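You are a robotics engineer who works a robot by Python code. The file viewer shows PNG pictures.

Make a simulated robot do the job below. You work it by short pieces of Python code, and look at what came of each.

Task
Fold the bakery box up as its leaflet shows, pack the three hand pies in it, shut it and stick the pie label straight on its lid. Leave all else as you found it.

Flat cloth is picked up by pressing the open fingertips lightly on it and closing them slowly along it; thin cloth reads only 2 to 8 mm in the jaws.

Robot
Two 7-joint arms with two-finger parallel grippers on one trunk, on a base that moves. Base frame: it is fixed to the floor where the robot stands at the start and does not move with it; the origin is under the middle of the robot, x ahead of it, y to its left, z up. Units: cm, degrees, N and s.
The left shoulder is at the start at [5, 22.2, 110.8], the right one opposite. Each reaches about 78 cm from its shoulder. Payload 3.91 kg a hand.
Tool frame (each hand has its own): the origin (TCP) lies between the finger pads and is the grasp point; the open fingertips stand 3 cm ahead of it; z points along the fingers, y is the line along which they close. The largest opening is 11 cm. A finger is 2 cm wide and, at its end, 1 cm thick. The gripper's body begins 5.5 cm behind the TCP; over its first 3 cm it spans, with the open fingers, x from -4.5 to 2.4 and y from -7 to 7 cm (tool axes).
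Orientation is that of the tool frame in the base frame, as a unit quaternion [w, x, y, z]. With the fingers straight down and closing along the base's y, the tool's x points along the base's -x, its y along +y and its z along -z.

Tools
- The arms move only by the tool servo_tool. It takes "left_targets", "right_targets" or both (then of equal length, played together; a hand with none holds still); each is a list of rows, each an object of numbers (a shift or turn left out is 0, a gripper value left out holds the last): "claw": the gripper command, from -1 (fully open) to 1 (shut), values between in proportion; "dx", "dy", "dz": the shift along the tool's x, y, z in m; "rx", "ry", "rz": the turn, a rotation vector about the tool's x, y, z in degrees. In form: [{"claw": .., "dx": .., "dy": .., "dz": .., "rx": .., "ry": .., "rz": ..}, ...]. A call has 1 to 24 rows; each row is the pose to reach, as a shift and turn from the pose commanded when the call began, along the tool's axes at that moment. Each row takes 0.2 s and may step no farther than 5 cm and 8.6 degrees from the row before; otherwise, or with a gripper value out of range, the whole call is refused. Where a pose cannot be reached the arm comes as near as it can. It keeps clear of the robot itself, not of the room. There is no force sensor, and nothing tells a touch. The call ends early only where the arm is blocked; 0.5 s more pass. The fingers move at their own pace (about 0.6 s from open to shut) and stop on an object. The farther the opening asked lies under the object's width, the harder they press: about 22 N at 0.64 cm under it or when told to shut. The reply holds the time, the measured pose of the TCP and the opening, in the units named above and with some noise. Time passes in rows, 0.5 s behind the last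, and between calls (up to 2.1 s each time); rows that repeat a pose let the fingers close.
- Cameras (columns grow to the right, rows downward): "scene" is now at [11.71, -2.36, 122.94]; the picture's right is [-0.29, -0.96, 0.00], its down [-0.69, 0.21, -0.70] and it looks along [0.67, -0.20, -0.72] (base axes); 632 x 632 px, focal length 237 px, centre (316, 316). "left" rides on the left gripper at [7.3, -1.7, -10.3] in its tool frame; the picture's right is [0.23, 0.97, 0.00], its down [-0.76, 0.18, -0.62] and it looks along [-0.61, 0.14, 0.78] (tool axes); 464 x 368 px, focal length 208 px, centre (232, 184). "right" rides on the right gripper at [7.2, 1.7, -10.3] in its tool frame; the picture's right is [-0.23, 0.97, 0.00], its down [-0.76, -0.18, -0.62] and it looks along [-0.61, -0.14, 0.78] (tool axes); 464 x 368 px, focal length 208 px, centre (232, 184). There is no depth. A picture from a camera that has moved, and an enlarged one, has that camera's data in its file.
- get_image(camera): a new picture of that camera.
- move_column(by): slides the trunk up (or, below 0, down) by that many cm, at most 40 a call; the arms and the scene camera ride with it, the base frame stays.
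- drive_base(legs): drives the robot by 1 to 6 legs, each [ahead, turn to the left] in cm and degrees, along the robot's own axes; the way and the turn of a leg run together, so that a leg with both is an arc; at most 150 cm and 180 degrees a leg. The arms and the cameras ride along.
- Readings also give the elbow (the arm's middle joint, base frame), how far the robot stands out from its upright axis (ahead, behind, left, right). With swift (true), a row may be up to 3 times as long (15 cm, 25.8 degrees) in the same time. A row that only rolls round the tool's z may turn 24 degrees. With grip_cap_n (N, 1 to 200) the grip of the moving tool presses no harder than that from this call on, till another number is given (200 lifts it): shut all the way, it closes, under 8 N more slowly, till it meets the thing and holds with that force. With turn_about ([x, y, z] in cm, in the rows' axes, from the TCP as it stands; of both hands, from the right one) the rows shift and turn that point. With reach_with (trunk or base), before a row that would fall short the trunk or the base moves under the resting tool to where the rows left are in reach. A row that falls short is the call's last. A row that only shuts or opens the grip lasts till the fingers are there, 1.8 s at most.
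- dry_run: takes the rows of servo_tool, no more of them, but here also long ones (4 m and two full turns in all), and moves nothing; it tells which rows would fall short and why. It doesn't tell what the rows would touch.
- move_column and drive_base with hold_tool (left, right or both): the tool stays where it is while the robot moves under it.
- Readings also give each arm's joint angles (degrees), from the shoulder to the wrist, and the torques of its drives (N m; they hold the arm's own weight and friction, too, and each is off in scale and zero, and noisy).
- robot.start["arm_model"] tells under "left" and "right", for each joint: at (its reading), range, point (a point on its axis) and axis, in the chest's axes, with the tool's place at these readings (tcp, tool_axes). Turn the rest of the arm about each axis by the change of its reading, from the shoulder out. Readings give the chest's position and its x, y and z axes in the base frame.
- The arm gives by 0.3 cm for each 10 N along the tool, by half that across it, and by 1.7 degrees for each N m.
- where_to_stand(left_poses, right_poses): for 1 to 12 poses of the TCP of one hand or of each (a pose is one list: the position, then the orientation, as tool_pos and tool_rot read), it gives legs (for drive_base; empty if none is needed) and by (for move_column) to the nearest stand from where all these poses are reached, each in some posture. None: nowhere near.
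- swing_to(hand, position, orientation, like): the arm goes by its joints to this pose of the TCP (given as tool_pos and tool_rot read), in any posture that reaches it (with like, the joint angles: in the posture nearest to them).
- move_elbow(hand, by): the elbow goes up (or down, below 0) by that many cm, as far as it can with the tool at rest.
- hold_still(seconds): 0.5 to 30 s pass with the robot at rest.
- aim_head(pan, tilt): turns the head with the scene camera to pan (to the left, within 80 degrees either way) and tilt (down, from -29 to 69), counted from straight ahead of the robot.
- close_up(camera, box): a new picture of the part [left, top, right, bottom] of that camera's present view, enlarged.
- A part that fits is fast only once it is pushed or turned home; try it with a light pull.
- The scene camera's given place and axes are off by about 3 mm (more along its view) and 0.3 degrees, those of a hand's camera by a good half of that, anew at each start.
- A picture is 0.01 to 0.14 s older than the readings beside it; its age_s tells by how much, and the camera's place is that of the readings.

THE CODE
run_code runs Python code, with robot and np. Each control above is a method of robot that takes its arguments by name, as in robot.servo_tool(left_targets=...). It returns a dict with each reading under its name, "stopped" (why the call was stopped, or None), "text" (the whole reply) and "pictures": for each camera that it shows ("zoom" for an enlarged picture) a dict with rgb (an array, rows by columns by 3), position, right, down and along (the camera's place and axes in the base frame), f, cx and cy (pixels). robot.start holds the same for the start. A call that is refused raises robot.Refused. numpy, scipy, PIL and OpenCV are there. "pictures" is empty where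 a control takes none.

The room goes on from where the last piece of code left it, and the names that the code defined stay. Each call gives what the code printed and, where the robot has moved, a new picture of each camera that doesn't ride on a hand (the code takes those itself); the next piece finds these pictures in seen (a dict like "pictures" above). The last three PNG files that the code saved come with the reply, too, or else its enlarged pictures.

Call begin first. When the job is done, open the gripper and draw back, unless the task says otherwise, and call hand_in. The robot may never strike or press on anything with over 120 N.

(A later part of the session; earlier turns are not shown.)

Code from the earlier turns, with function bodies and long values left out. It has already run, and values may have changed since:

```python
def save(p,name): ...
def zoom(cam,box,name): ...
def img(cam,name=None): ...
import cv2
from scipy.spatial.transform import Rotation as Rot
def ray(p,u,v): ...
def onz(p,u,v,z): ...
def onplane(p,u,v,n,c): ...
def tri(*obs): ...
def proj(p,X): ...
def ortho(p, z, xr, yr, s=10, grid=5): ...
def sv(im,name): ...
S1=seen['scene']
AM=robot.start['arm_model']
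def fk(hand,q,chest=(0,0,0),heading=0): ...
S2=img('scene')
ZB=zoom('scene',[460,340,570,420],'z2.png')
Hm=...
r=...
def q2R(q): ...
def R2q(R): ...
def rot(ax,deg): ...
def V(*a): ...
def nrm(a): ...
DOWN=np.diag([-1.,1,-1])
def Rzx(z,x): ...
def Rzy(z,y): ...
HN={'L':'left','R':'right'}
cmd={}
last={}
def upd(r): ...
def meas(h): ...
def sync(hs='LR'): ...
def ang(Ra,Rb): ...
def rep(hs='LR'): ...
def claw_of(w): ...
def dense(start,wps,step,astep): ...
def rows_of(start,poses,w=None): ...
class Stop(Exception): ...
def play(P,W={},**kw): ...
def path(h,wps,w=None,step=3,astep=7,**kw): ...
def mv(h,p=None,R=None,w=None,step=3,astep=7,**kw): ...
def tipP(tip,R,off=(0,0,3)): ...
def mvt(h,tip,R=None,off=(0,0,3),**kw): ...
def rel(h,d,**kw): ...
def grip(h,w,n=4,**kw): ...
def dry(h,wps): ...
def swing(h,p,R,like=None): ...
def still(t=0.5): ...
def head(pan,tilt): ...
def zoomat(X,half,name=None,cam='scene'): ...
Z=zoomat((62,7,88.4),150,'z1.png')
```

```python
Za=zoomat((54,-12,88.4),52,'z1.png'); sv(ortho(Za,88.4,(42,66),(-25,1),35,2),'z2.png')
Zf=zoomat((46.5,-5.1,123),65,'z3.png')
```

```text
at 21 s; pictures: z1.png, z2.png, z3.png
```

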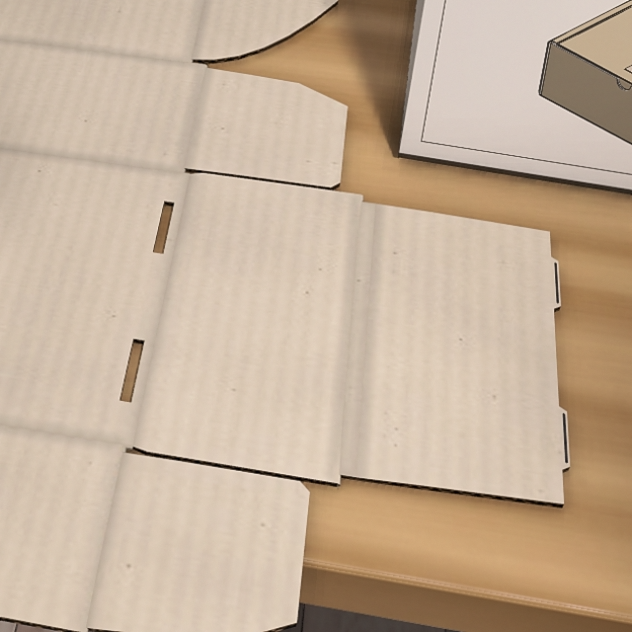

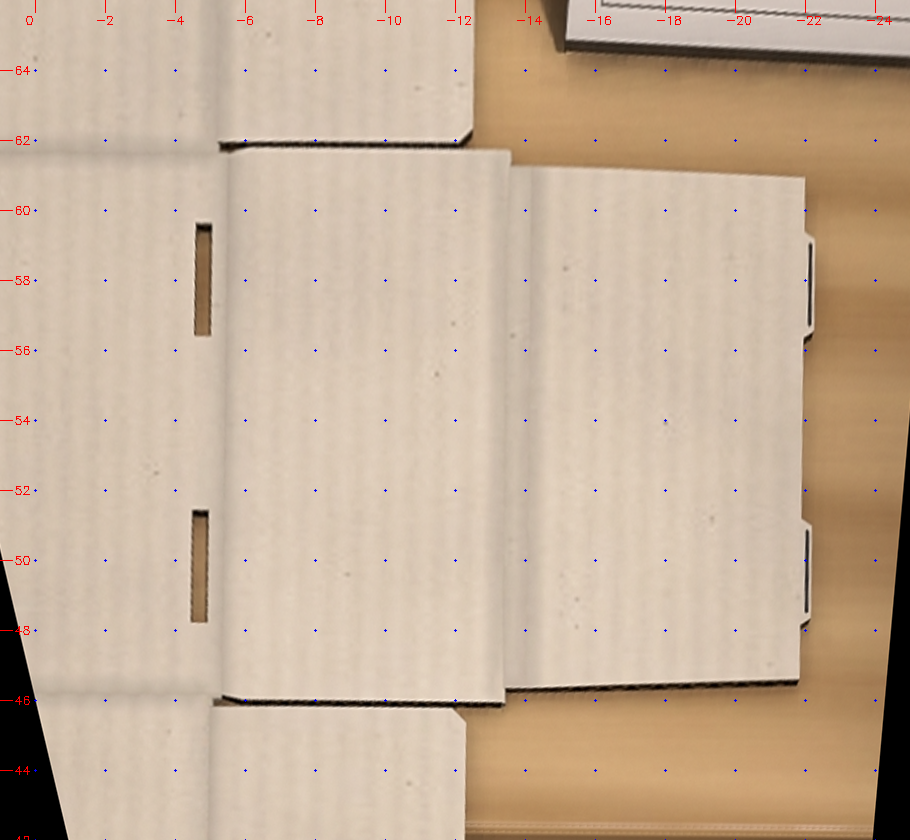

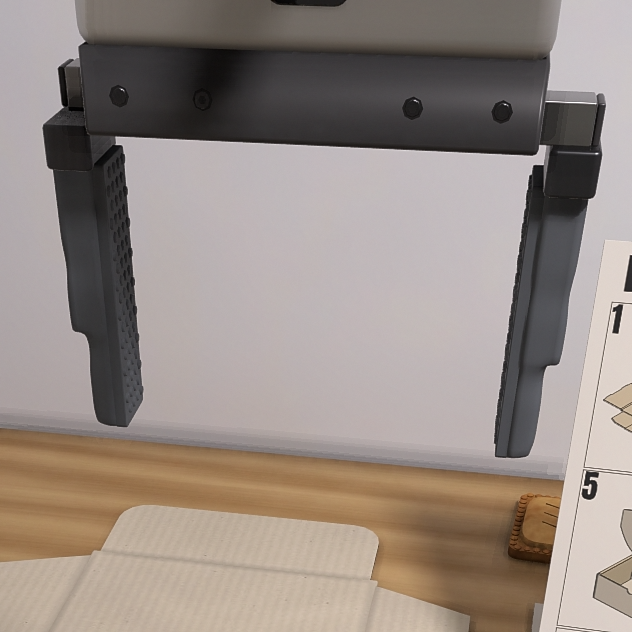

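```python
mv('L',(48,6,112),DOWN,w=0); 
upd(robot.move_column(by=-6)); sync(); rep()
mvt('L',(53,7,90.5),DOWN); rep('L'); print(last['chest position'],last['stands out'])
def jac(h):
    q=last[HN[h]+'_joint angles']; hd=np.degrees(np.arctan2(last['chest axes'][0][1],last['chest axes'][0][0]))
    p0,R0,_=fk(HN[h],q,(0,0,0),hd); J=np.zeros((6,7))
    for i in range(7):
        q2=list(q); q2[i]+=0.01; p,R,_=fk(HN[h],q2,(0,0,0),hd)
        J[:3,i]=(p-p0)/100/np.radians(.01); J[3:,i]=Rot.from_matrix(R@R0.T).as_rotvec()/np.radians(.01)
    return J
def tq(h): return np.array(last[HN[h]+'_joint torques'])
def force(h,t0): return np.linalg.lstsq(jac(h)[:3].T,tq(h)-t0,rcond=None)[0]
mvt('L',(53,7,89.6)); t0=tq('L')
for z in np.arange(89.3,87.3,-0.2):
    mvt('L',(53,7,z)); e=meas('L')[0]-cmd['L'][0]; F=force('L',t0); print('%.1f'%z,e,F)
    if F[2]<-9 or e[2]>0.35: break
```

```text
L tcp [ 47.93   5.98 106.12] err [0. 0. 0.] ang 0.0 w 0.02 elb [29.66, 28.13, 122.86] q [102, 39, -93, 94, -80, 94, -125]
R tcp [ 31.87 -46.29 124.15] err [0. 0. 0.] ang 0.0 w 11.02 elb [8.73, -59.46, 132.21] q [-1, 117, 35, 107, -52, 110, -148]
L tcp [53.07  7.15 93.63] err [0.07 0.15 0.13] ang 0.2 w 0.02 elb [31.81, 26.11, 116.69] q [89, 34, -98, 80, -90, 81, -134]
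[1.21, -11.3, 117.66] [56.9, 29.3, 43.7, 55.4]
89.3 [ 0.23  0.05 -0.05] [ 0.86 -0.38 -1.08]
89.1 [ 0.2   0.   -0.09] [ 0.62 -0.1  -0.9 ]
88.9 [ 0.2  -0.13 -0.08] [ 0.21 -0.21 -0.55]
88.7 [ 0.17 -0.07 -0.07] [ 0.63 -0.4  -0.95]
88.5 [ 0.22 -0.08 -0.09] [ 0.58 -0.04 -1.04]
88.3 [ 0.23 -0.05 -0.03] [ 1.62 -0.3  -3.36]
88.1 [ 0.23 -0.05  0.17] [ 1.67 -0.91 -7.24]
87.9 [ 0.23 -0.05  0.36] [  2.52  -1.56 -11.  ]
at 30 s; pictures: scene
```

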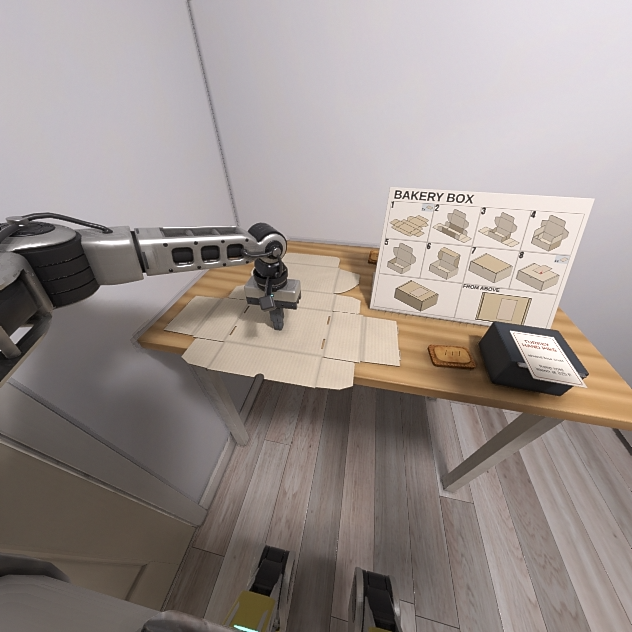

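```python
ZB0=88.27
mvt('L',(53,7,88.15)); mvt('L',(45,7,88.15),step=1); rep('L'); print(force('L',t0))
mvt('L',(45,7,92)); 
head(15,48)
Z=zoomat((54,7,88.3),170,'z1.png'); sv(ortho(Z,ZB0,(25,95),(-35,45),11),'z2.png'); print(last['stands out'])
```

```text
L tcp [45.17  6.77 91.27] err [ 0.17 -0.23  0.12] ang 0.3 w 0.02 elb [28.89, 29.78, 116.69] q [90, 43, -103, 102, -93, 77, -121]
[-4.27  0.19 -9.99]
[48.8, 29.3, 47.9, 55.2]
at 34 s; pictures: scene, z1.png, z2.png
```

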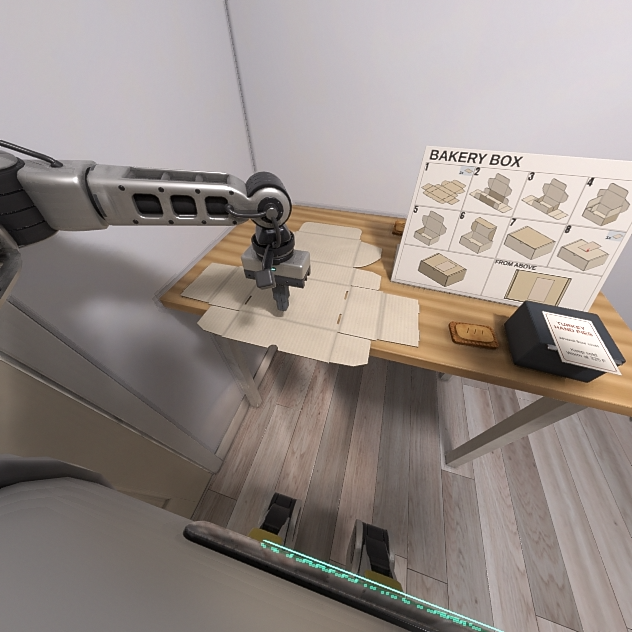

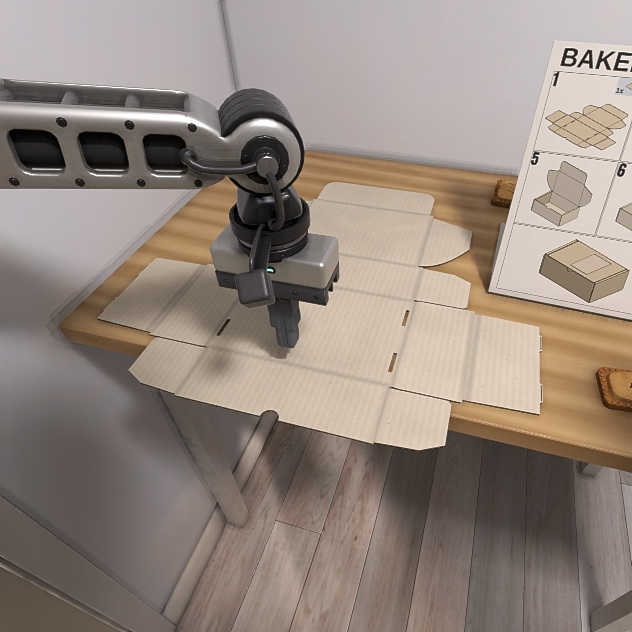

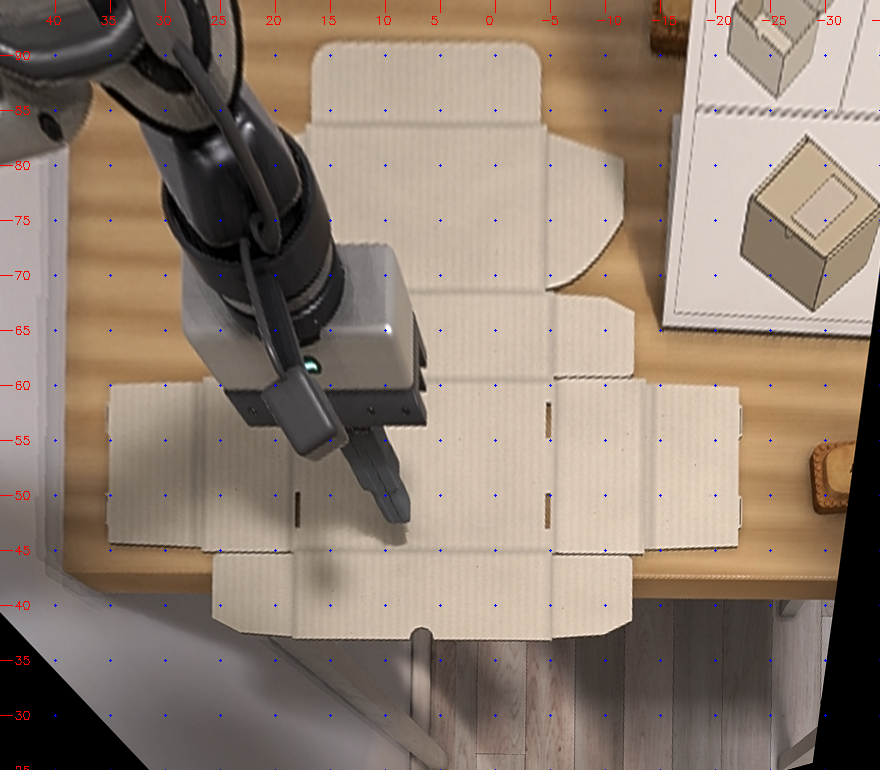

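```python
mv('L',(48,0,100),DOWN); mv('L',(47,-3,116),DOWN); rep('L')
r=upd(robot.drive_base(legs=[[0,-40],[13,0],[0,60],[-5,0]])); sync(); rep(); print(r['stopped'],r['robot x, y, heading'],r['stands out'],r['chest position'])
head(5,45)
```

```text
L tcp [ 47.15  -3.02 116.02] err [ 0.15 -0.02  0.02] ang 0.2 w 0.02 elb [32.39, 20.31, 127.72] q [112, 22, -87, 82, -72, 104, -118]
L tcp [ 46.43   2.77 116.09] err [0. 0. 0.] ang 0.0 w 0.02 elb [24.25, 19.33, 127.79] q [112, 22, -87, 81, -72, 104, -118]
R tcp [ 47.82 -42.85 124.  ] err [0. 0. 0.] ang 0.0 w 11.02 elb [30.94, -63.19, 131.93] q [-2, 118, 35, 106, -52, 110, -148]
None [6.53, -21.58, 21.8] [50.6, 29.3, 37.7, 55.2] [6.62, -21.36, 117.19]
at 45 s; pictures: scene
```

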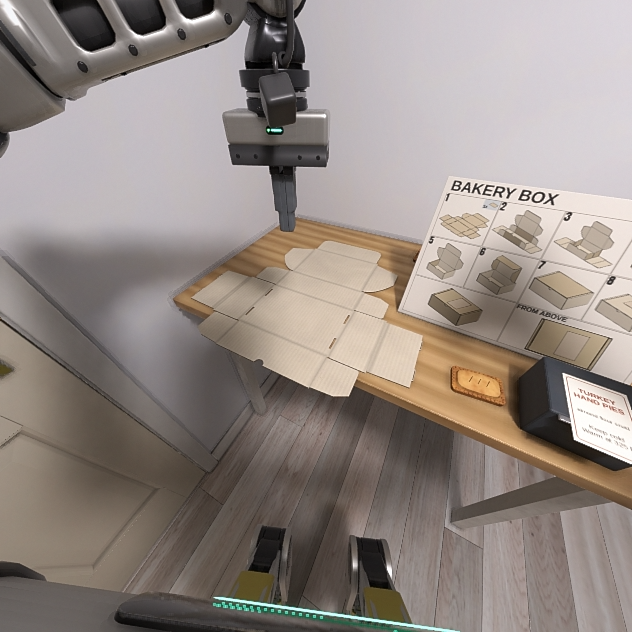

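```python
from scipy.optimize import least_squares
def base_state():
    return np.array(last['chest position']),np.degrees(np.arctan2(last['chest axes'][0][1],last['chest axes'][0][0]))
def ik1(h,p,R,q0,chest=None,hd=None,wq=0.002):
    c,d=base_state(); chest=c if chest is None else chest; hd=d if hd is None else hd
    rg=np.array(AM[HN[h]]['range']); lo,hi=rg[:,0]+2,rg[:,1]-2; q0=np.clip(q0,lo+.1,hi-.1)
    def f(q):
        pp,RR,_=fk(HN[h],q,chest,hd)
        return np.r_[pp-p,np.degrees(Rot.from_matrix(RR@R.T).as_rotvec())*0.3,(q-q0)*wq]
    s=least_squares(f,q0,bounds=(lo,hi),max_nfev=60); e=np.linalg.norm(s.fun[:6])
    return s.x,e,fk(HN[h],s.x,chest,hd)[2]
def iks(h,p,R,n=16,chest=None,hd=None,show=True):
    rg=np.array(AM[HN[h]]['range']); rs=np.random.RandomState(0); out=[]
    for i in range(n):
        q0=np.array(last[HN[h]+'_joint angles']) if i==0 else rg[:,0]+(rg[:,1]-rg[:,0])*(0.15+0.7*rs.rand(7))
        q,e,pts=ik1(h,np.array(p,float),R,q0,chest,hd)
        m=np.minimum(q-rg[:,0],rg[:,1]-q).min()
        if e<0.15: out.append((q,m,pts[3]))
        if show and (e<0.15 or i==0): print(i,q.round(0),'e %.2f margin %.0f elbow'%(e,m),pts[3].round(0))
    return out
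head(60,45); p=img('scene','z1.png'); PD=p
head(15,48);
```

```text
at 48 s; pictures: scene, z1.png
```

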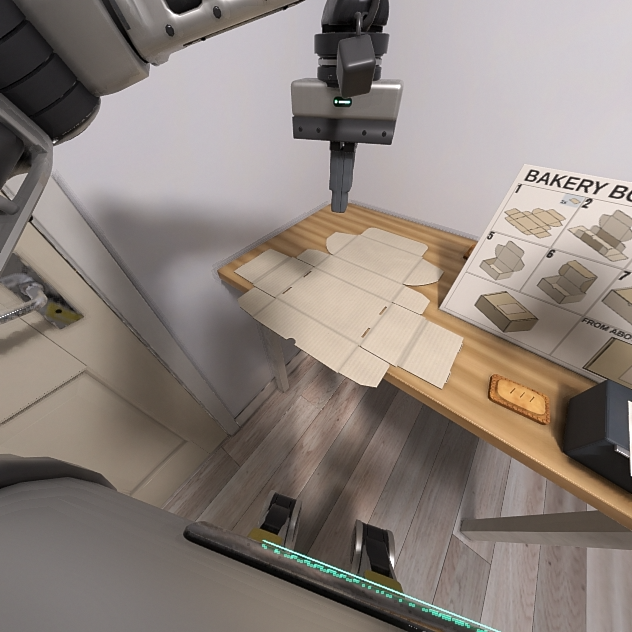

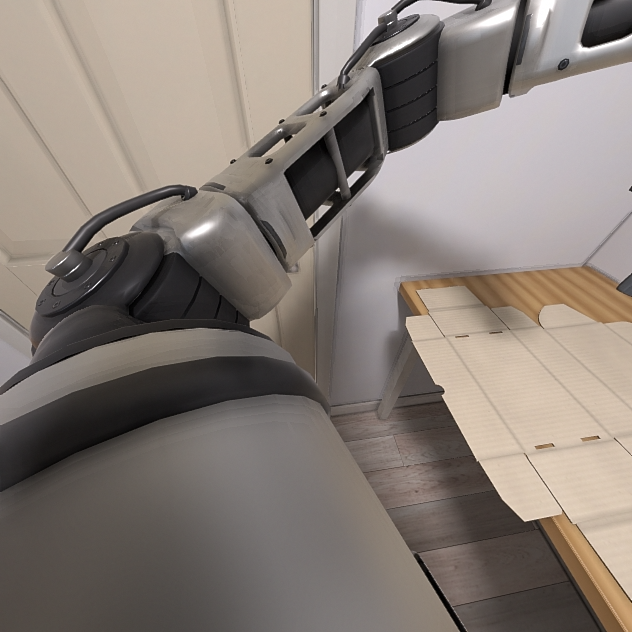

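```python
print(onplane(seen['scene'],35,293,(0,1,0),40), onplane(seen['scene'],20,310,(0,1,0),35))
for yv in (1,-1):
    R=Rzy((1,0,0),(0,0,yv)); print('y',yv,'camera side',R[:,0]); iks('L',(37,6.7,88.2),R,10)
for yv in (1,-1):
    R=Rzy((1,0.6,0),(0,0,yv)); print('R y',yv,'camera side',R[:,0]); iks('R',(38,2,88.2),R,10)
```

```text
[ 12.1   40.   102.07] [  9.7   35.   103.13]
y 1 camera side [0. 1. 0.]
0 [  93.    2. -145.  128. -162.  113. -120.] e 11.52 margin 2 elbow [ 31.  12. 117.]
1 [-13.  44. -38. 119. -87. -28.  22.] e 0.01 margin 25 elbow [-8. 18. 95.]
2 [ 30.  58. -91. 119. -75. -58.  30.] e 0.00 margin 25 elbow [  2.  27. 102.]
3 [-28.  17. -11. 119. 120.  -4. 159.] e 0.00 margin 13 elbow [-11.   4.  91.]
5 [  2.  53. -58. 119. -81. -41.  25.] e 0.01 margin 25 elbow [-4. 23. 98.]
6 [-27.  20. -14. 119. -10.   2. -70.] e 0.00 margin 25 elbow [-11.   6.  91.]
7 [-27.  18. -12. 119. -50.   3. -30.] e 0.00 margin 25 elbow [-11.   5.  91.]
8 [ -8.  48. -45. 119. -84. -34.  23.] e 0.00 margin 25 elbow [-6. 20. 96.]
9 [ 10.  56. -68. 119. -79. -47.  27.] e 0.00 margin 25 elbow [-2. 24. 99.]
y -1 camera side [ 0. -1.  0.]
0 [  29.   58.  -90.  119.  -75.  -57. -150.] e 0.00 margin 22 elbow [  2.  27. 102.]
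1 [ -26.   23.  -16.  119. -125.   -4. -133.] e 0.01 margin 25 elbow [-11.   8.  91.]
2 [-27.  20. -14. 119.   5.   2.  96.] e 0.00 margin 25 elbow [-11.   6.  91.]
3 [ 15.  56. -74. 119. 102.  50.  27.] e 0.00 margin 25 elbow [ -1.  25. 100.]
4 [-28. -15.   9. 119.  83. -37.  -2.] e 0.01 margin 8 elbow [ -5. -10.  91.]
5 [  13.   56.  -72.  119.  -78.  -49. -153.] e 0.00 margin 19 elbow [ -1.  25. 100.]
6 [-29.   8.  -6. 119.  96. -13.  -2.] e 0.00 margin 25 elbow [-10.   0.  90.]
7 [-27. -21.  13. 119.  81. -43.  -4.] e 0.00 margin 2 elbow [ -3. -12.  91.]
8 [  -0.   52.  -55.  119.  -82.  -40. -155.] e 0.00 margin 17 elbow [-4. 22. 98.]
9 [-27.  20. -14. 119.  -8.   2. 108.] e 0.00 margin 25 elbow [-11.   6.  91.]
R y 1 camera side [-0.51  0.86  0.  ]
0 [ -64.  145.   39.  139.  -12.  -45. -141.] e 22.54 margin 2 elbow [ 47. -46. 127.]
3 [  6.  -1. -69.  92.  98.  60.  -6.] e 0.00 margin 22 elbow [ 22. -37.  88.]
4 [-22. -21. -39.  92.  55.  26.   6.] e 0.01 margin 2 elbow [  7. -32.  91.]
5 [  42.    0. -107.   92.  -49.  -95. -170.] e 0.00 margin 2 elbow [ 37. -31.  95.]
R y -1 camera side [ 0.51 -0.86  0.  ]
0 [ -64.  145.   49.  138. -162.   44. -158.] e 23.14 margin 2 elbow [ 47. -46. 127.]
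1 [  0.  -3. -63.  92. -88. -54.  -6.] e 0.00 margin 20 elbow [ 19. -37.  88.]
2 [  39.    1. -104.   92.  -52.  -92.    8.] e 0.00 margin 23 elbow [ 36. -32.  94.]
5 [  8.   0. -72.  92. -80. -63.  -5.] e 0.00 margin 23 elbow [ 23. -37.  88.]
6 [ 17.   2. -81.  92. -72. -72.  -3.] e 0.00 margin 25 elbow [ 28. -36.  89.]
7 [  3.  -2. -66.  92. -85. -57.  -6.] e 0.00 margin 21 elbow [ 20. -37.  88.]
8 [ -0.  -4. -63.  92. -88. -53.  -6.] e 0.00 margin 19 elbow [ 19. -36.  88.]
9 [ 14.   2. -77.  92. -75. -69.  -4.] e 0.00 margin 25 elbow [ 26. -36.  88.]
at 48 s; pictures: none, as the robot has not moved
```

```python
RH=Rzy((1,0,0),(0,0,1))
q,e,pts=ik1('L',V(31,6.7,103),RH,np.array([0,45,-50,125,-82,-38,25.])); print(q,e,pts[3])
q0=np.array(last['left_joint angles']); c,d=base_state()
for t in np.linspace(0,1,7):
    p,R,pts=fk('left',q0+(q-q0)*t,c,d); print(p,pts[3])
```

```text
[  2.93  74.32 -57.85 142.   -80.38 -49.96  28.48] 3.665471566760069 [ -5.91  27.91 107.59]
[ 46.48   2.84 116.1 ] [ 24.11  19.46 127.73]
[ 48.35  -0.89 106.8 ] [ 22.75  23.46 119.08]
[ 48.01  -3.61 101.47] [ 18.54  25.99 111.5 ]
[46.19 -3.75 99.11] [ 12.29  27.28 106.19]
[42.93 -1.24 98.55] [  5.23  27.73 103.85]
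[38.13  2.92 99.19] [ -1.24  27.8  104.53]
[ 32.14   7.52 100.9 ] [ -5.91  27.91 107.59]
at 48 s; pictures: none, as the robot has not moved
```

```python
def sim_swing(h,q):
    q0=np.array(last[HN[h]+'_joint angles']); c,d=base_state()
    for t in np.linspace(0,1,6):
        p,R,pts=fk(HN[h],q0+(q-q0)*t,c,d); print('  tcp',p.round(0),'z',R[:,2].round(1),'elb',pts[3].round(0))
q,e,pts=ik1('L',V(46,5,103),RH,np.array([0,25,-25,120,-82,-25,15.])); print(q,e,pts[3]); sim_swing('L',q)
swing('L',(46,5,103),RH,q); rep('L')
dry('L',[((36,6.7,98),RH),((32,6.7,91),RH),((32,6.7,88.2),RH),((38,6.7,88.2),RH),((31,6.7,88.2),RH),((32,6.7,96),RH)]);
```

```text
[ 22.95  43.6  -49.7  130.66 -27.04 -44.41 -21.64] 0.0029089507597387537 [ 5.18 22.88 96.89]
  tcp [ 46.   3. 116.] z [-0.  0. -1.] elb [ 24.  19. 128.]
  tcp [ 47.  -7. 110.] z [ 0.1 -0.6 -0.8] elb [ 24.  22. 119.]
  tcp [ 47. -13. 111.] z [ 0.2 -0.9 -0.3] elb [ 22.  23. 111.]
  tcp [ 48. -11. 113.] z [ 0.5 -0.9  0.1] elb [ 18.  24. 105.]
  tcp [ 49.  -4. 111.] z [ 0.8 -0.5  0.3] elb [ 12.  24. 100.]
  tcp [ 46.   5. 103.] z [1. 0. 0.] elb [ 5. 23. 97.]
L tcp [ 46.05   5.05 102.94] err [ 0.05  0.05 -0.06] ang 0.2 w 0.02 elb [6.72, 25.57, 100.42] q [33, 49, -62, 130, -31, -48, -10]
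every row is in reach
at 52 s; pictures: scene
```

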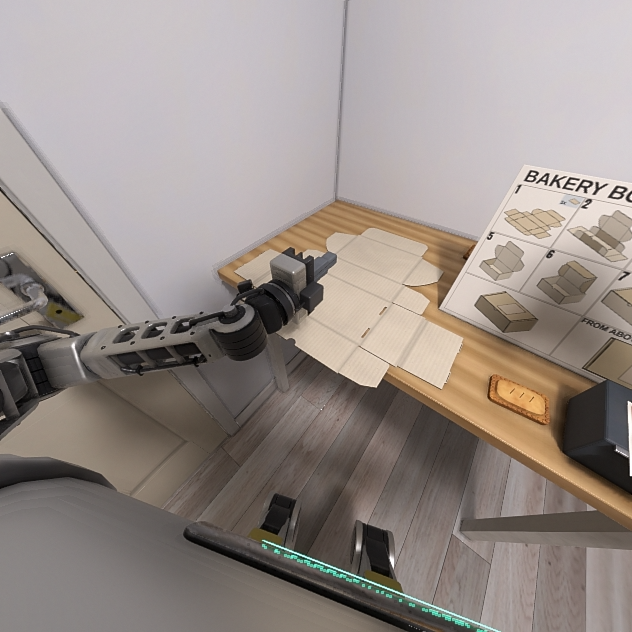

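```python
upd(robot.move_elbow(hand='left',by=-8)); rep('L')
mv('L',(38,6.7,98),w=4); rep('L')
mv('L',(32.5,6.7,92)); mv('L',(32.5,6.7,88.2)); rep('L')
mv('L',(38,6.7,88.2)); rep('L'); img('left','z1.png');
```

```text
L tcp [ 46.02   4.93 103.01] err [ 0.02 -0.07  0.01] ang 0.2 w 0.02 elb [3.6, 18.21, 92.76] q [12, 34, -36, 131, -19, -39, -40]
L tcp [37.96  6.56 97.82] err [-0.04 -0.14 -0.18] ang 0.2 w 4.01 elb [-8.1, 15.96, 93.76] q [-16, 38, -23, 136, -35, -23, -30]
L tcp [32.44  6.83 88.23] err [-0.06  0.13  0.03] ang 0.3 w 4.01 elb [-14.62, 1.87, 93.1] q [-38, 14, -5, 123, -50, 12, -32]
L tcp [37.8   6.8  88.12] err [-0.2   0.1  -0.08] ang 0.2 w 4.01 elb [-9.76, 5.81, 90.67] q [-25, 18, -13, 118, -51, 2, -29]
at 57 s; pictures: scene, z1.png
```

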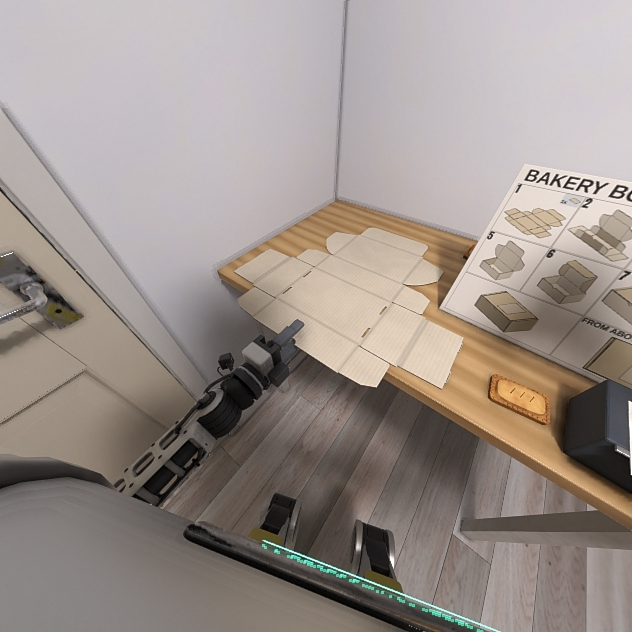

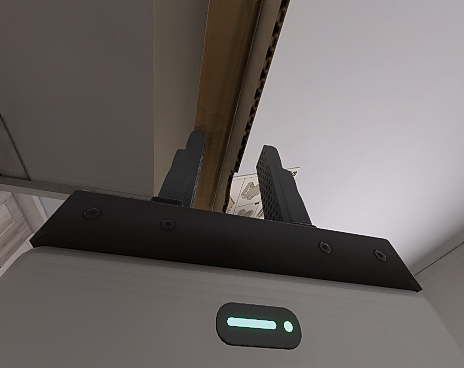

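```python
grip('L',0,grip_cap_n=20); rep('L')
rel('L',(-6.5,-1.0,0.05),step=1); rep('L')
Z=zoomat((52,7,88.3),170,'z1.png'); sv(ortho(Z,ZB0,(25,95),(-35,45),11),'z2.png')
rel('L',(0.3,0,5),step=1); rep('L')
Z=zoomat((52,7,88.3),150,'z3.png')
```

```text
L tcp [37.83  6.78 88.12] err [-0.17  0.08 -0.08] ang 0.2 w 0.29 elb [-9.76, 5.81, 90.67] q [-25, 19, -14, 118, -51, 2, -29]
L tcp [31.48  5.78 88.31] err [-0.02  0.08  0.06] ang 0.2 w 0.29 elb [-15.3, 0.55, 93.72] q [-40, 13, -5, 125, -51, 12, -34]
L tcp [31.74  5.67 93.15] err [-0.06 -0.03 -0.1 ] ang 0.3 w 0.29 elb [-15.99, 5.95, 94.89] q [-40, 24, -10, 135, -50, -2, -29]
at 62 s; pictures: scene, z1.png, z2.png, z3.png
```

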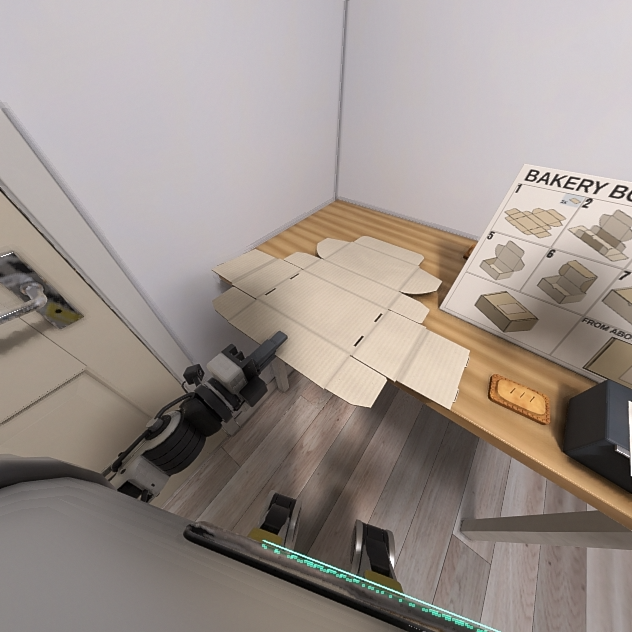

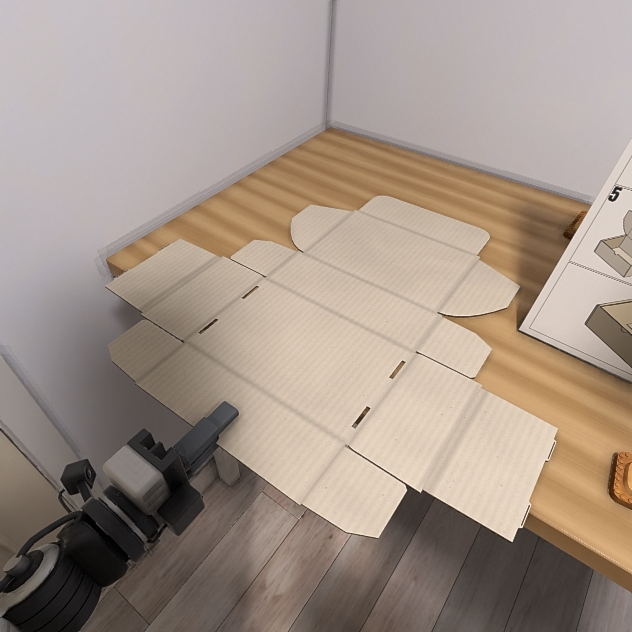

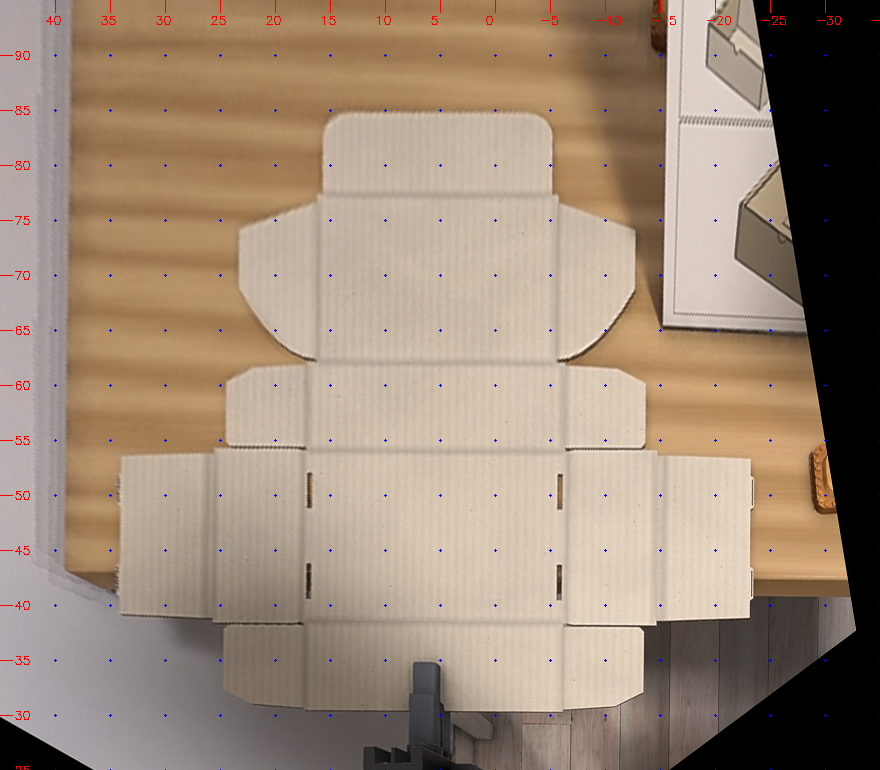

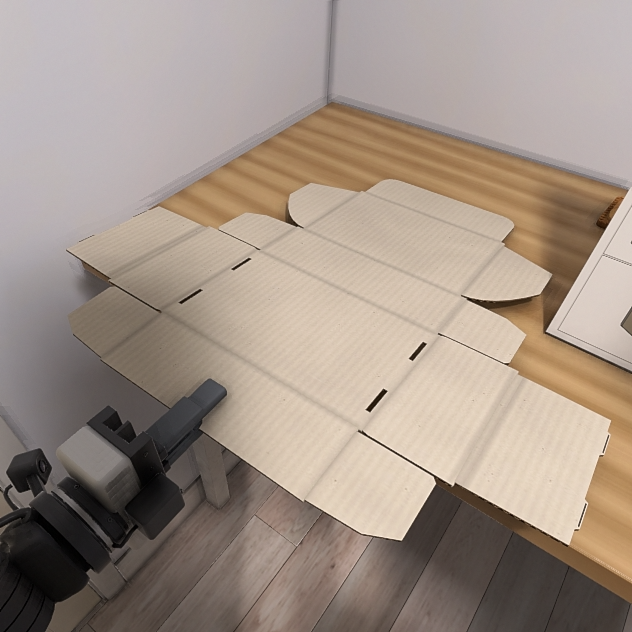

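```python
A_=7.8;B_=11.9;Hh=8.0
PAN={}
def addp(n,par,hp,ax,poly): PAN[n]=(par,V(*hp,0),V(*ax,0),np.array([[a,b,0] for a,b in poly],float))
addp('base',None,(0,0),(1,0),[(-A_,-B_),(A_,-B_),(A_,B_),(-A_,B_)])
addp('F','base',(-A_,0),(0,1),[(-A_,-11.75),(-A_-8,-11.75),(-A_-8,11.75),(-A_,11.75)])
addp('B','base',(A_,0),(0,-1),[(A_,-11.75),(A_+8,-11.75),(A_+8,11.75),(A_,11.75)])
addp('lid','B',(A_+8,0),(0,-1),[(15.8,-10.9),(31.2,-10.9),(31.2,10.9),(15.8,10.9)])
addp('tuck','lid',(31.2,0),(0,-1),[(31.2,-10.45),(36.6,-10.45),(38,-9.85),(38.6,-8.45),(38.6,8.45),(38,9.85),(36.6,10.45),(31.2,10.45)])
for s,c in((1,'l'),(-1,'r')):
    addp('eF'+c,'F',(0,s*11.75),(s,0),[(-8.1,s*11.75),(-8.1,s*18.7),(-8.5,s*19.05),(-14,s*19.05),(-15.3,s*16.5),(-15.7,s*11.75)])
    addp('eB'+c,'B',(0,s*11.75),(s,0),[(8.1,s*11.75),(8.1,s*18.7),(8.5,s*19.05),(14,s*19.05),(15.3,s*16.5),(15.7,s*11.75)])
    addp('d'+c,'lid',(0,s*10.9),(s,0),[(16.1,s*10.9),(16.4,s*12.4),(17.8,s*14.4),(20,s*16.4),(22.5,s*18),(28,s*18),(30.4,s*10.9)])
    addp('S'+c,'base',(0,s*B_),(s,0),[(-7.9,s*B_),(-7.9,s*20.1),(7.9,s*20.1),(7.9,s*B_)])
    addp('P'+c,'S'+c,(0,s*20.1),(s,0),[(-7.45,s*20.1),(-7.45,s*20.9),(7.45,s*20.9),(7.45,s*20.1)])
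    addp('I'+c,'P'+c,(0,s*20.9),(s,0),[(-7.45,s*20.9),(-7.2,s*28.65),(7.2,s*28.65),(7.45,s*20.9)])
BX=dict(x=46.2,y=5.45,z=ZB0,yaw=0,pitch=0,roll=0,**{k:0. for k in PAN if k!='base'})
def PT(n,S=None):
    S=BX if S is None else S
    if n=='base': return rot('z',S['yaw'])@rot('y',S['pitch'])@rot('x',S['roll']),V(S['x'],S['y'],S['z'])
    par,hp,ax,_=PAN[n]; R,t=PT(par,S); Ri=rot(ax,S[n]); return R@Ri,t+R@(hp-Ri@hp)
def PP(n,a,b,c=0,S=None):
    R,t=PT(n,S); return R@V(a,b,c)+t
def overlay(p,name=None,S=None,only=None,scale=1):
    im=np.ascontiguousarray(np.asarray(p['rgb']).astype('uint8'))
    if scale!=1: im=cv2.resize(im,None,fx=scale,fy=scale,interpolation=cv2.INTER_CUBIC)
    for n,(par,hp,ax,poly) in PAN.items():
        if only and n not in only: continue
        R,t=PT(n,S); X=poly@R.T+t
        if ((X-p['position'])@p['along']).min()<1: continue
        uv=proj(p,X)*scale-0.5; cv2.polylines(im,[(uv*8).astype('int32')],True,(0,90,255),1,cv2.LINE_AA,3)
    if name: sv(im,name)
    return im
def fit(obs,keys,S=None,verbose=True):
    S=BX if S is None else S
    def f(x):
        T=dict(S); T.update(zip(keys,x))
        return np.r_[np.concatenate([proj(p,PP(n,*ab,S=T))-np.array(uv) for p,n,ab,uv in obs]),0.003*(x-x0)]
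    x0=np.array([S[k] for k in keys],float); s=least_squares(f,x0); S.update(zip(keys,[float(a) for a in s.x]))
    if verbose: print({k:round(S[k],2) for k in keys},'res',s.fun[:2*len(obs)].round(0))
T=dict(BX)
fit([(Z,'base',(-A_,-B_),(359,431)),(Z,'base',(A_,-B_),(439,333)),(Z,'base',(-A_,B_),(162,311)),(Z,'base',(A_,B_),(256,249)),(Z,'F',(-15.8,-11.75),(305,501)),(Z,'F',(-15.8,11.75),(101,358)),(Z,'lid',(15.8,-10.9),(466,297)),(Z,'lid',(31.2,-10.9),(505,243)),(Z,'Ir',(-7.2,-28.65),(568,545)),(Z,'Ir',(7.2,-28.65),(611,418))],['x','y','z','yaw','pitch','roll','F','B','lid','Sr'],T)
for n,ab in [('base',(A_,-B_)),('B',(15.8,-11)),('lid',(31.2,-11)),('Ir',(0,-28))]: print(n,PP(n,*ab,S=T))
overlay(Z,'z1.png',T);
```

```text
{'x': 46.55, 'y': 5.33, 'z': 92.5, 'yaw': -0.39, 'pitch': 4.68, 'roll': -0.04, 'F': -3.45, 'B': -1.77, 'lid': -0.37, 'Sr': 0.68} res [ 2. -0.  0.  1.  1.  1.  3. -1. -2. -0.  0.  0. -6. -2. -0. -0.  0.  0.  1.  1.]
base [54.24 -6.62 91.87]
B [62.2  -5.77 90.97]
lid [77.49 -5.88 89.14]
Ir [ 46.38 -22.66  92.71]
at 62 s; pictures: z1.png
```

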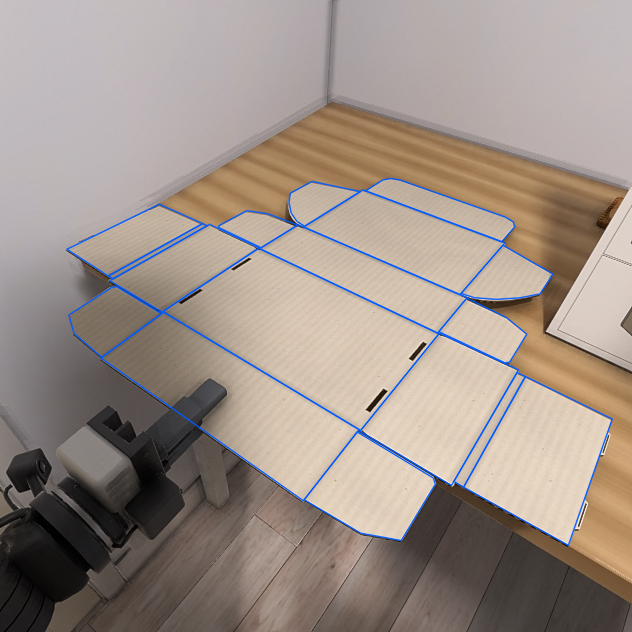

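```python
head(-35,45); ZC=zoomat((52,-42,92),110,'z1.png'); head(5,48)
th=18
Rs=Rzx(rot('z',-5)@V(0,np.cos(np.radians(th)),-np.sin(np.radians(th))),(-1,0,0))
iks('R',tipP((59.5,-5.3,88.3),Rs,(0,-6.5,3)),Rs,12); print(); iks('R',tipP((59,-15,88.3),Rs,(0,-6.5,3)),Rs,6);
```

```text
0 [-64. 145.  32. 104. -96. -21. -75.] e 5.94 margin 2 elbow [ 47. -47. 127.]
1 [  42.   35.  -49.   90.  -83.   35. -139.] e 0.00 margin 33 elbow [ 42. -48.  99.]
2 [  82.   41. -109.   90.   18.   13.  149.] e 0.00 margin 23 elbow [ 48. -48. 113.]
3 [ 46.  37. -55.  90. 102. -31.  40.] e 0.01 margin 54 elbow [ 43. -49. 101.]
4 [ 26.   7.  -9.  90.  68. -67.  35.] e 0.00 margin 30 elbow [ 34. -38.  91.]
5 [  60.   42.  -78.   90.  -54.   19. -153.] e 0.00 margin 19 elbow [ 45. -50. 106.]
6 [  53.   40.  -66.   90.  -68.   25. -145.] e 0.00 margin 27 elbow [ 44. -50. 103.]
7 [ 29. -21.  22.  90.  41. -91.  18.] e 0.00 margin 2 elbow [ 30. -25.  94.]
8 [  43.   36.  -51.   90.  -81.   33. -140.] e 0.00 margin 32 elbow [ 42. -48. 100.]
9 [ 29. -21.  22.  90.  41. -91.  18.] e 0.00 margin 2 elbow [ 30. -25.  94.]
10 [  30.   22.  -26.   90. -100.   52. -140.] e 0.00 margin 32 elbow [ 38. -44.  94.]

0 [ -64.  145.   16.  101. -103.  -42.  -72.] e 0.93 margin 2 elbow [ 47. -47. 126.]
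1 [  28.   47.  -35.   98.  -73.   41. -148.] e 0.00 margin 24 elbow [ 38. -55.  99.]
2 [  80.   58. -108.   98.    6.   20.  155.] e 0.00 margin 17 elbow [ 44. -56. 114.]
3 [ 31.  49. -40.  98. 111. -38.  30.] e 0.01 margin 46 elbow [ 39. -56. 101.]
4 [ 18.  12.   4.  98.  74. -78.  32.] e 0.00 margin 35 elbow [ 32. -42.  90.]
5 [  48.   57.  -64.   98.  -48.   27. -163.] e 0.00 margin 9 elbow [ 41. -57. 106.]
at 65 s; pictures: scene, z1.png
```

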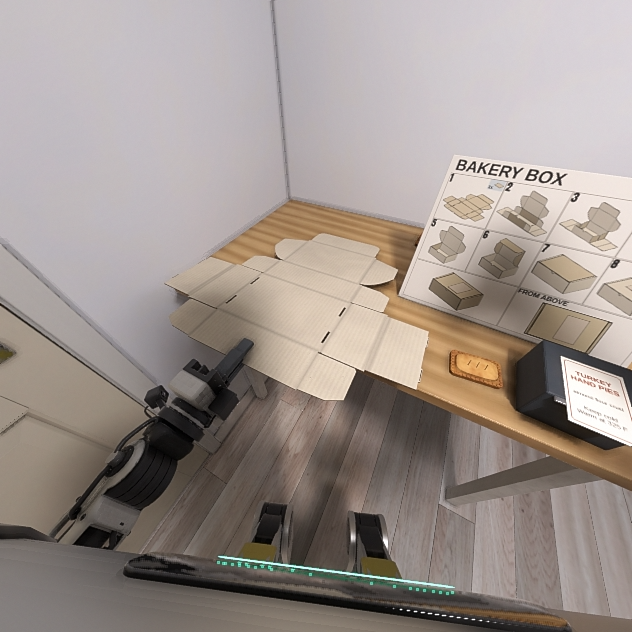

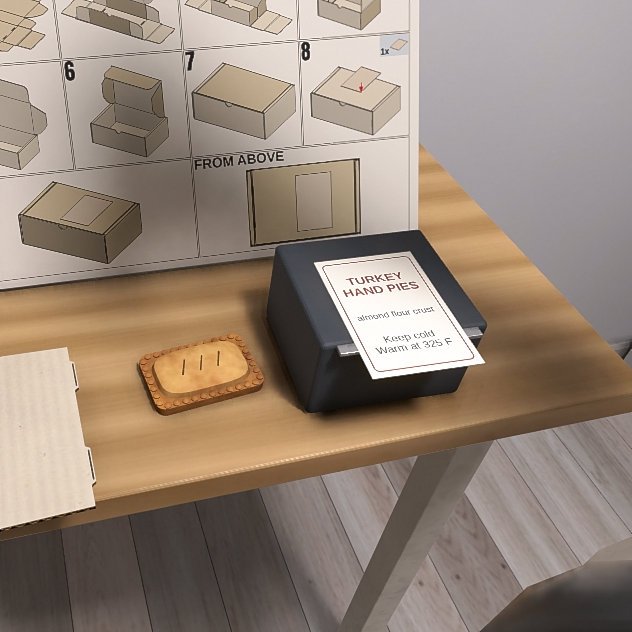

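```python
for n,a,b in [('lab TL',(178,205),(313,262)),('lab TR',(369,212),(409,251)),('lab BR',(587,453),(484,363)),('lab BL',(357,443),(373,379)),('hold back-left top',(93,162),(277,245)),('hold back-right top',(378,172),(420,230)),('hold front-left bottom',(163,482),(308,412))]:
    print(n,tri((ZB,*a),(ZC,*b)))
Ra=Rzx(rot('z',-5)@V(0,np.cos(np.radians(20)),-np.sin(np.radians(20))),(-1,0,0))
pa=tipP((57,-15,102),Ra,(0,-6.5,3))
o=iks('R',pa,Ra,8)
q,e,pts=ik1('R',pa,Ra,np.array([90,55,-110,100,10,25,150.])); print(q,e,pts[3]); sim_swing('R',q)
q,e,pts=ik1('R',pa,Ra,np.array([70,55,-90,100,140,-25,20.])); print(q,e,pts[3]); sim_swing('R',q)
```

```text
lab TL (array([ 52.55, -41.13,  97.02]), [0.11, 0.11])
lab TR (array([ 51.93, -48.41,  97.2 ]), [0.08, 0.08])
lab BR (array([ 40.83, -47.74,  97.2 ]), [0.09, 0.09])
lab BL (array([ 41.5 , -40.64,  96.82]), [0.1, 0.1])
hold back-left top (array([ 55.56, -39.52,  96.54]), [0.11, 0.11])
hold back-right top (array([ 54.43, -50.72,  96.92]), [0.03, 0.03])
hold front-left bottom (array([ 44.68, -38.75,  89.89]), [0.14, 0.14])
0 [ -64.  119.   55.  111.  -10.   18. -170.] e 0.00 margin 2 elbow [ 42. -58. 123.]
1 [  46.   54.  -37.  111.  -80.   47. -120.] e 0.00 margin 33 elbow [ 41. -57. 106.]
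2 [ 125.   57. -137.  111.   13.   18.  170.] e 0.00 margin 2 elbow [ 42. -57. 126.]
3 [ 53.  59. -47. 111. 106. -41.  58.] e 0.00 margin 33 elbow [ 42. -58. 108.]
4 [ 32.  23.  -3. 111.  77. -81.  59.] e 0.00 margin 33 elbow [ 39. -45.  95.]
5 [  69.   64.  -68.  111.  -63.   32. -128.] e 0.00 margin 33 elbow [ 42. -59. 113.]
6 [  57.   60.  -52.  111.  -72.   38. -123.] e 0.00 margin 33 elbow [ 42. -58. 109.]
7 [  38.  -11.   22.  111.   51. -113.   44.] e 0.00 margin 2 elbow [ 36. -28.  95.]
[ 124.79   57.28 -137.06  111.17   13.11   18.03  170.  ] 0.001923598385318876 [ 42.36 -57.13 125.82]
  tcp [ 48. -43. 124.] z [ 0. -0. -1.] elb [ 31. -63. 132.]
  tcp [ 49. -41. 120.] z [-0.1  0.5 -0.8] elb [ 29. -67. 125.]
  tcp [ 51. -35. 118.] z [-0.2  0.9 -0.4] elb [ 31. -68. 119.]
  tcp [ 52. -26. 117.] z [-0.2  1.  -0.1] elb [ 36. -65. 116.]
  tcp [ 53. -18. 115.] z [-0.1  1.  -0.1] elb [ 41. -61. 119.]
  tcp [ 57. -16. 109.] z [ 0.1  0.9 -0.3] elb [ 42. -57. 126.]
[ 89.51  65.34 -92.44 111.15 131.94 -24.35  41.62] 0.0016758820706233976 [ 42.36 -59.18 116.99]
  tcp [ 48. -43. 124.] z [ 0. -0. -1.] elb [ 31. -63. 132.]
  tcp [ 45. -35. 126.] z [-0.3  0.8 -0.6] elb [ 29. -67. 127.]
  tcp [ 51. -34. 135.] z [-0.1  0.9  0.3] elb [ 30. -68. 121.]
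  tcp [ 62. -35. 133.] z [0.4 0.7 0.6] elb [ 34. -66. 116.]
  tcp [ 67. -26. 121.] z [0.6 0.8 0.2] elb [ 38. -63. 115.]
  tcp [ 57. -16. 109.] z [ 0.1  0.9 -0.3] elb [ 42. -59. 117.]
at 65 s; pictures: none, as the robot has not moved
```

```python
pa=tipP((56,-15,102),Ra,(0,-6.5,3))
q,e,pts=ik1('R',pa,Ra,np.array([85,64,-88,111,-42,24,-142.])); print(q,e,pts[3]); sim_swing('R',q)
swing('R',pa,Ra,q); rep()
rel('L',(0.3,1.5,3.5),step=1); rep('L')
Z=zoomat((54,0,90),150,'z1.png'); img('right','z2.png');
```

```text
[  90.08   66.2   -93.18  113.6   -50.29   23.11 -135.84] 0.0007910035271809649 [ 42.07 -59.52 117.1 ]
  tcp [ 48. -43. 124.] z [ 0. -0. -1.] elb [ 31. -63. 132.]
  tcp [ 51. -43. 119.] z [ 0.1  0.4 -0.9] elb [ 29. -67. 127.]
  tcp [ 55. -40. 115.] z [ 0.1  0.6 -0.8] elb [ 30. -68. 121.]
  tcp [ 57. -32. 112.] z [ 0.1  0.8 -0.6] elb [ 33. -66. 117.]
  tcp [ 57. -23. 110.] z [ 0.1  0.9 -0.4] elb [ 38. -63. 115.]
  tcp [ 56. -16. 109.] z [ 0.1  0.9 -0.3] elb [ 42. -60. 117.]
L tcp [31.74  5.8  93.17] err [-0.06  0.1  -0.08] ang 0.1 w 0.29 elb [-15.83, 6.12, 94.89] q [-40, 24, -10, 134, -75, -2, -4]
R tcp [ 55.63 -15.49 109.14] err [-0.12  0.09  0.01] ang 0.3 w 11.02 elb [42.2, -59.56, 116.04] q [86, 66, -88, 114, -54, 24, -132]
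L tcp [32.03  7.09 96.71] err [-0.07 -0.11 -0.04] ang 0.2 w 0.29 elb [-14.78, 14.95, 97.66] q [-35, 42, -14, 140, -61, -17, -6]
at 70 s; pictures: scene, z1.png, z2.png
```

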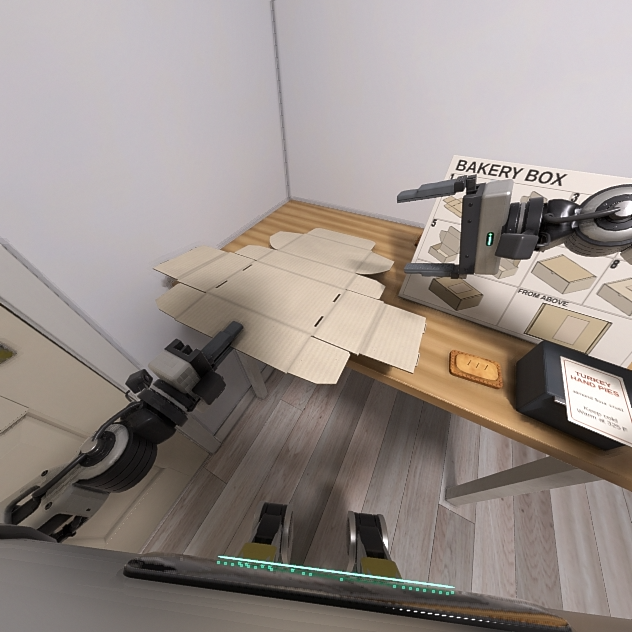

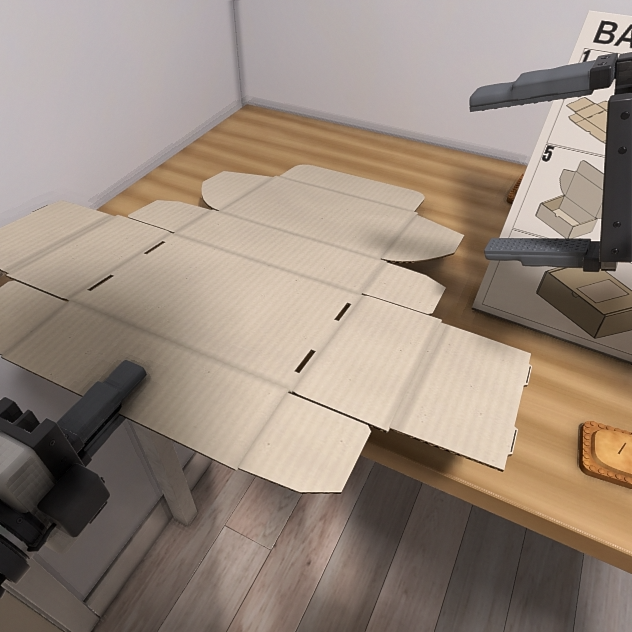

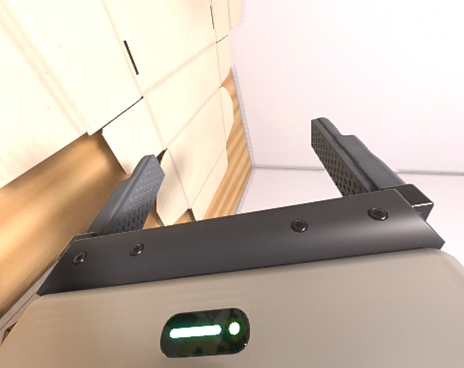

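```python
fit([(Z,'base',(-A_,-B_),(289,392)),(Z,'base',(A_,-B_),(364,293)),(Z,'base',(-A_,B_),(68,298)),(Z,'base',(A_,B_),(171,232)),(Z,'F',(-15.8,-11.75),(237,469)),(Z,'lid',(15.8,-10.9),(387,260)),(Z,'lid',(31.2,-10.9),(418,212)),(Z,'Ir',(-7.2,-28.65),(505,469)),(Z,'Ir',(7.2,-28.65),(531,353)),(Z,'eBr',(14,-19.05),(445,287))],['x','y','z','yaw','pitch','roll','F','B','lid','Sr'],T)
for n,ab in [('base',(A_,-B_)),('B',(15.8,-11.75)),('eBr',(8.1,-19)),('eBr',(14,-19)),('dr',(22.5,-18)),('Ir',(7.2,-28))]: print(n,PP(n,*ab,S=T))
overlay(Z,'z1.png',T);
```

```text
{'x': 46.67, 'y': 7.0, 'z': 96.01, 'yaw': -0.58, 'pitch': 7.39, 'roll': 0.03, 'F': -6.74, 'B': -1.66, 'lid': -0.77, 'Sr': 0.77} res [ 2. -2. -1.  1.  1.  0.  2. -1. -1.  0. -7. -2.  0.  0.  0.  1.  2. -0.  2.  1.]
base [54.28 -4.98 95.  ]
B [62.18 -4.91 93.74]
eBr [ 54.51 -12.08  94.95]
eBr [ 60.33 -12.14  94.02]
dr [ 68.72 -11.23  92.6 ]
Ir [ 53.55 -21.07  95.29]
at 70 s; pictures: z1.png
```

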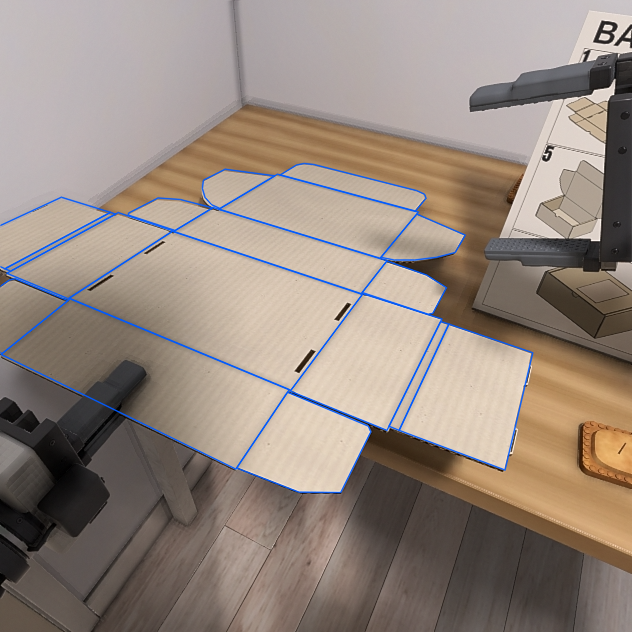

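```python
def Rscoop(th,yaw=-3): return Rzx(rot('z',yaw)@V(0,np.cos(np.radians(th)),-np.sin(np.radians(th))),(-1,0,0))
Ra=Rscoop(15); LO=(0,-6.5,3)
mvt('R',(59.6,-13.8,99),Ra,LO); rep('R')
mvt('R',(59.6,-13.8,91),Ra,LO,step=2); rep('R')
img('right','z2.png')
mvt('R',(59.8,-5.0,88.5),Ra,LO,step=1.5); rep('R')
Z=zoomat((58,-10,92),90,'z1.png'); img('right','z3.png');
```

```text
R tcp [ 59.38 -15.07 106.06] err [-0.07 -0.06  0.01] ang 0.4 w 11.02 elb [42.78, -57.92, 112.12] q [70, 61, -76, 102, -39, 28, -156]
R tcp [ 59.23 -15.    97.94] err [-0.22  0.01 -0.11] ang 0.3 w 11.02 elb [41.57, -56.52, 105.66] q [50, 56, -63, 97, -43, 30, -165]
R tcp [59.7  -6.14 95.59] err [0.05 0.07 0.04] ang 0.3 w 11.02 elb [44.22, -49.27, 103.16] q [53, 40, -67, 86, -54, 26, -158]
at 74 s; pictures: scene, z2.png, z1.png, z3.png
```

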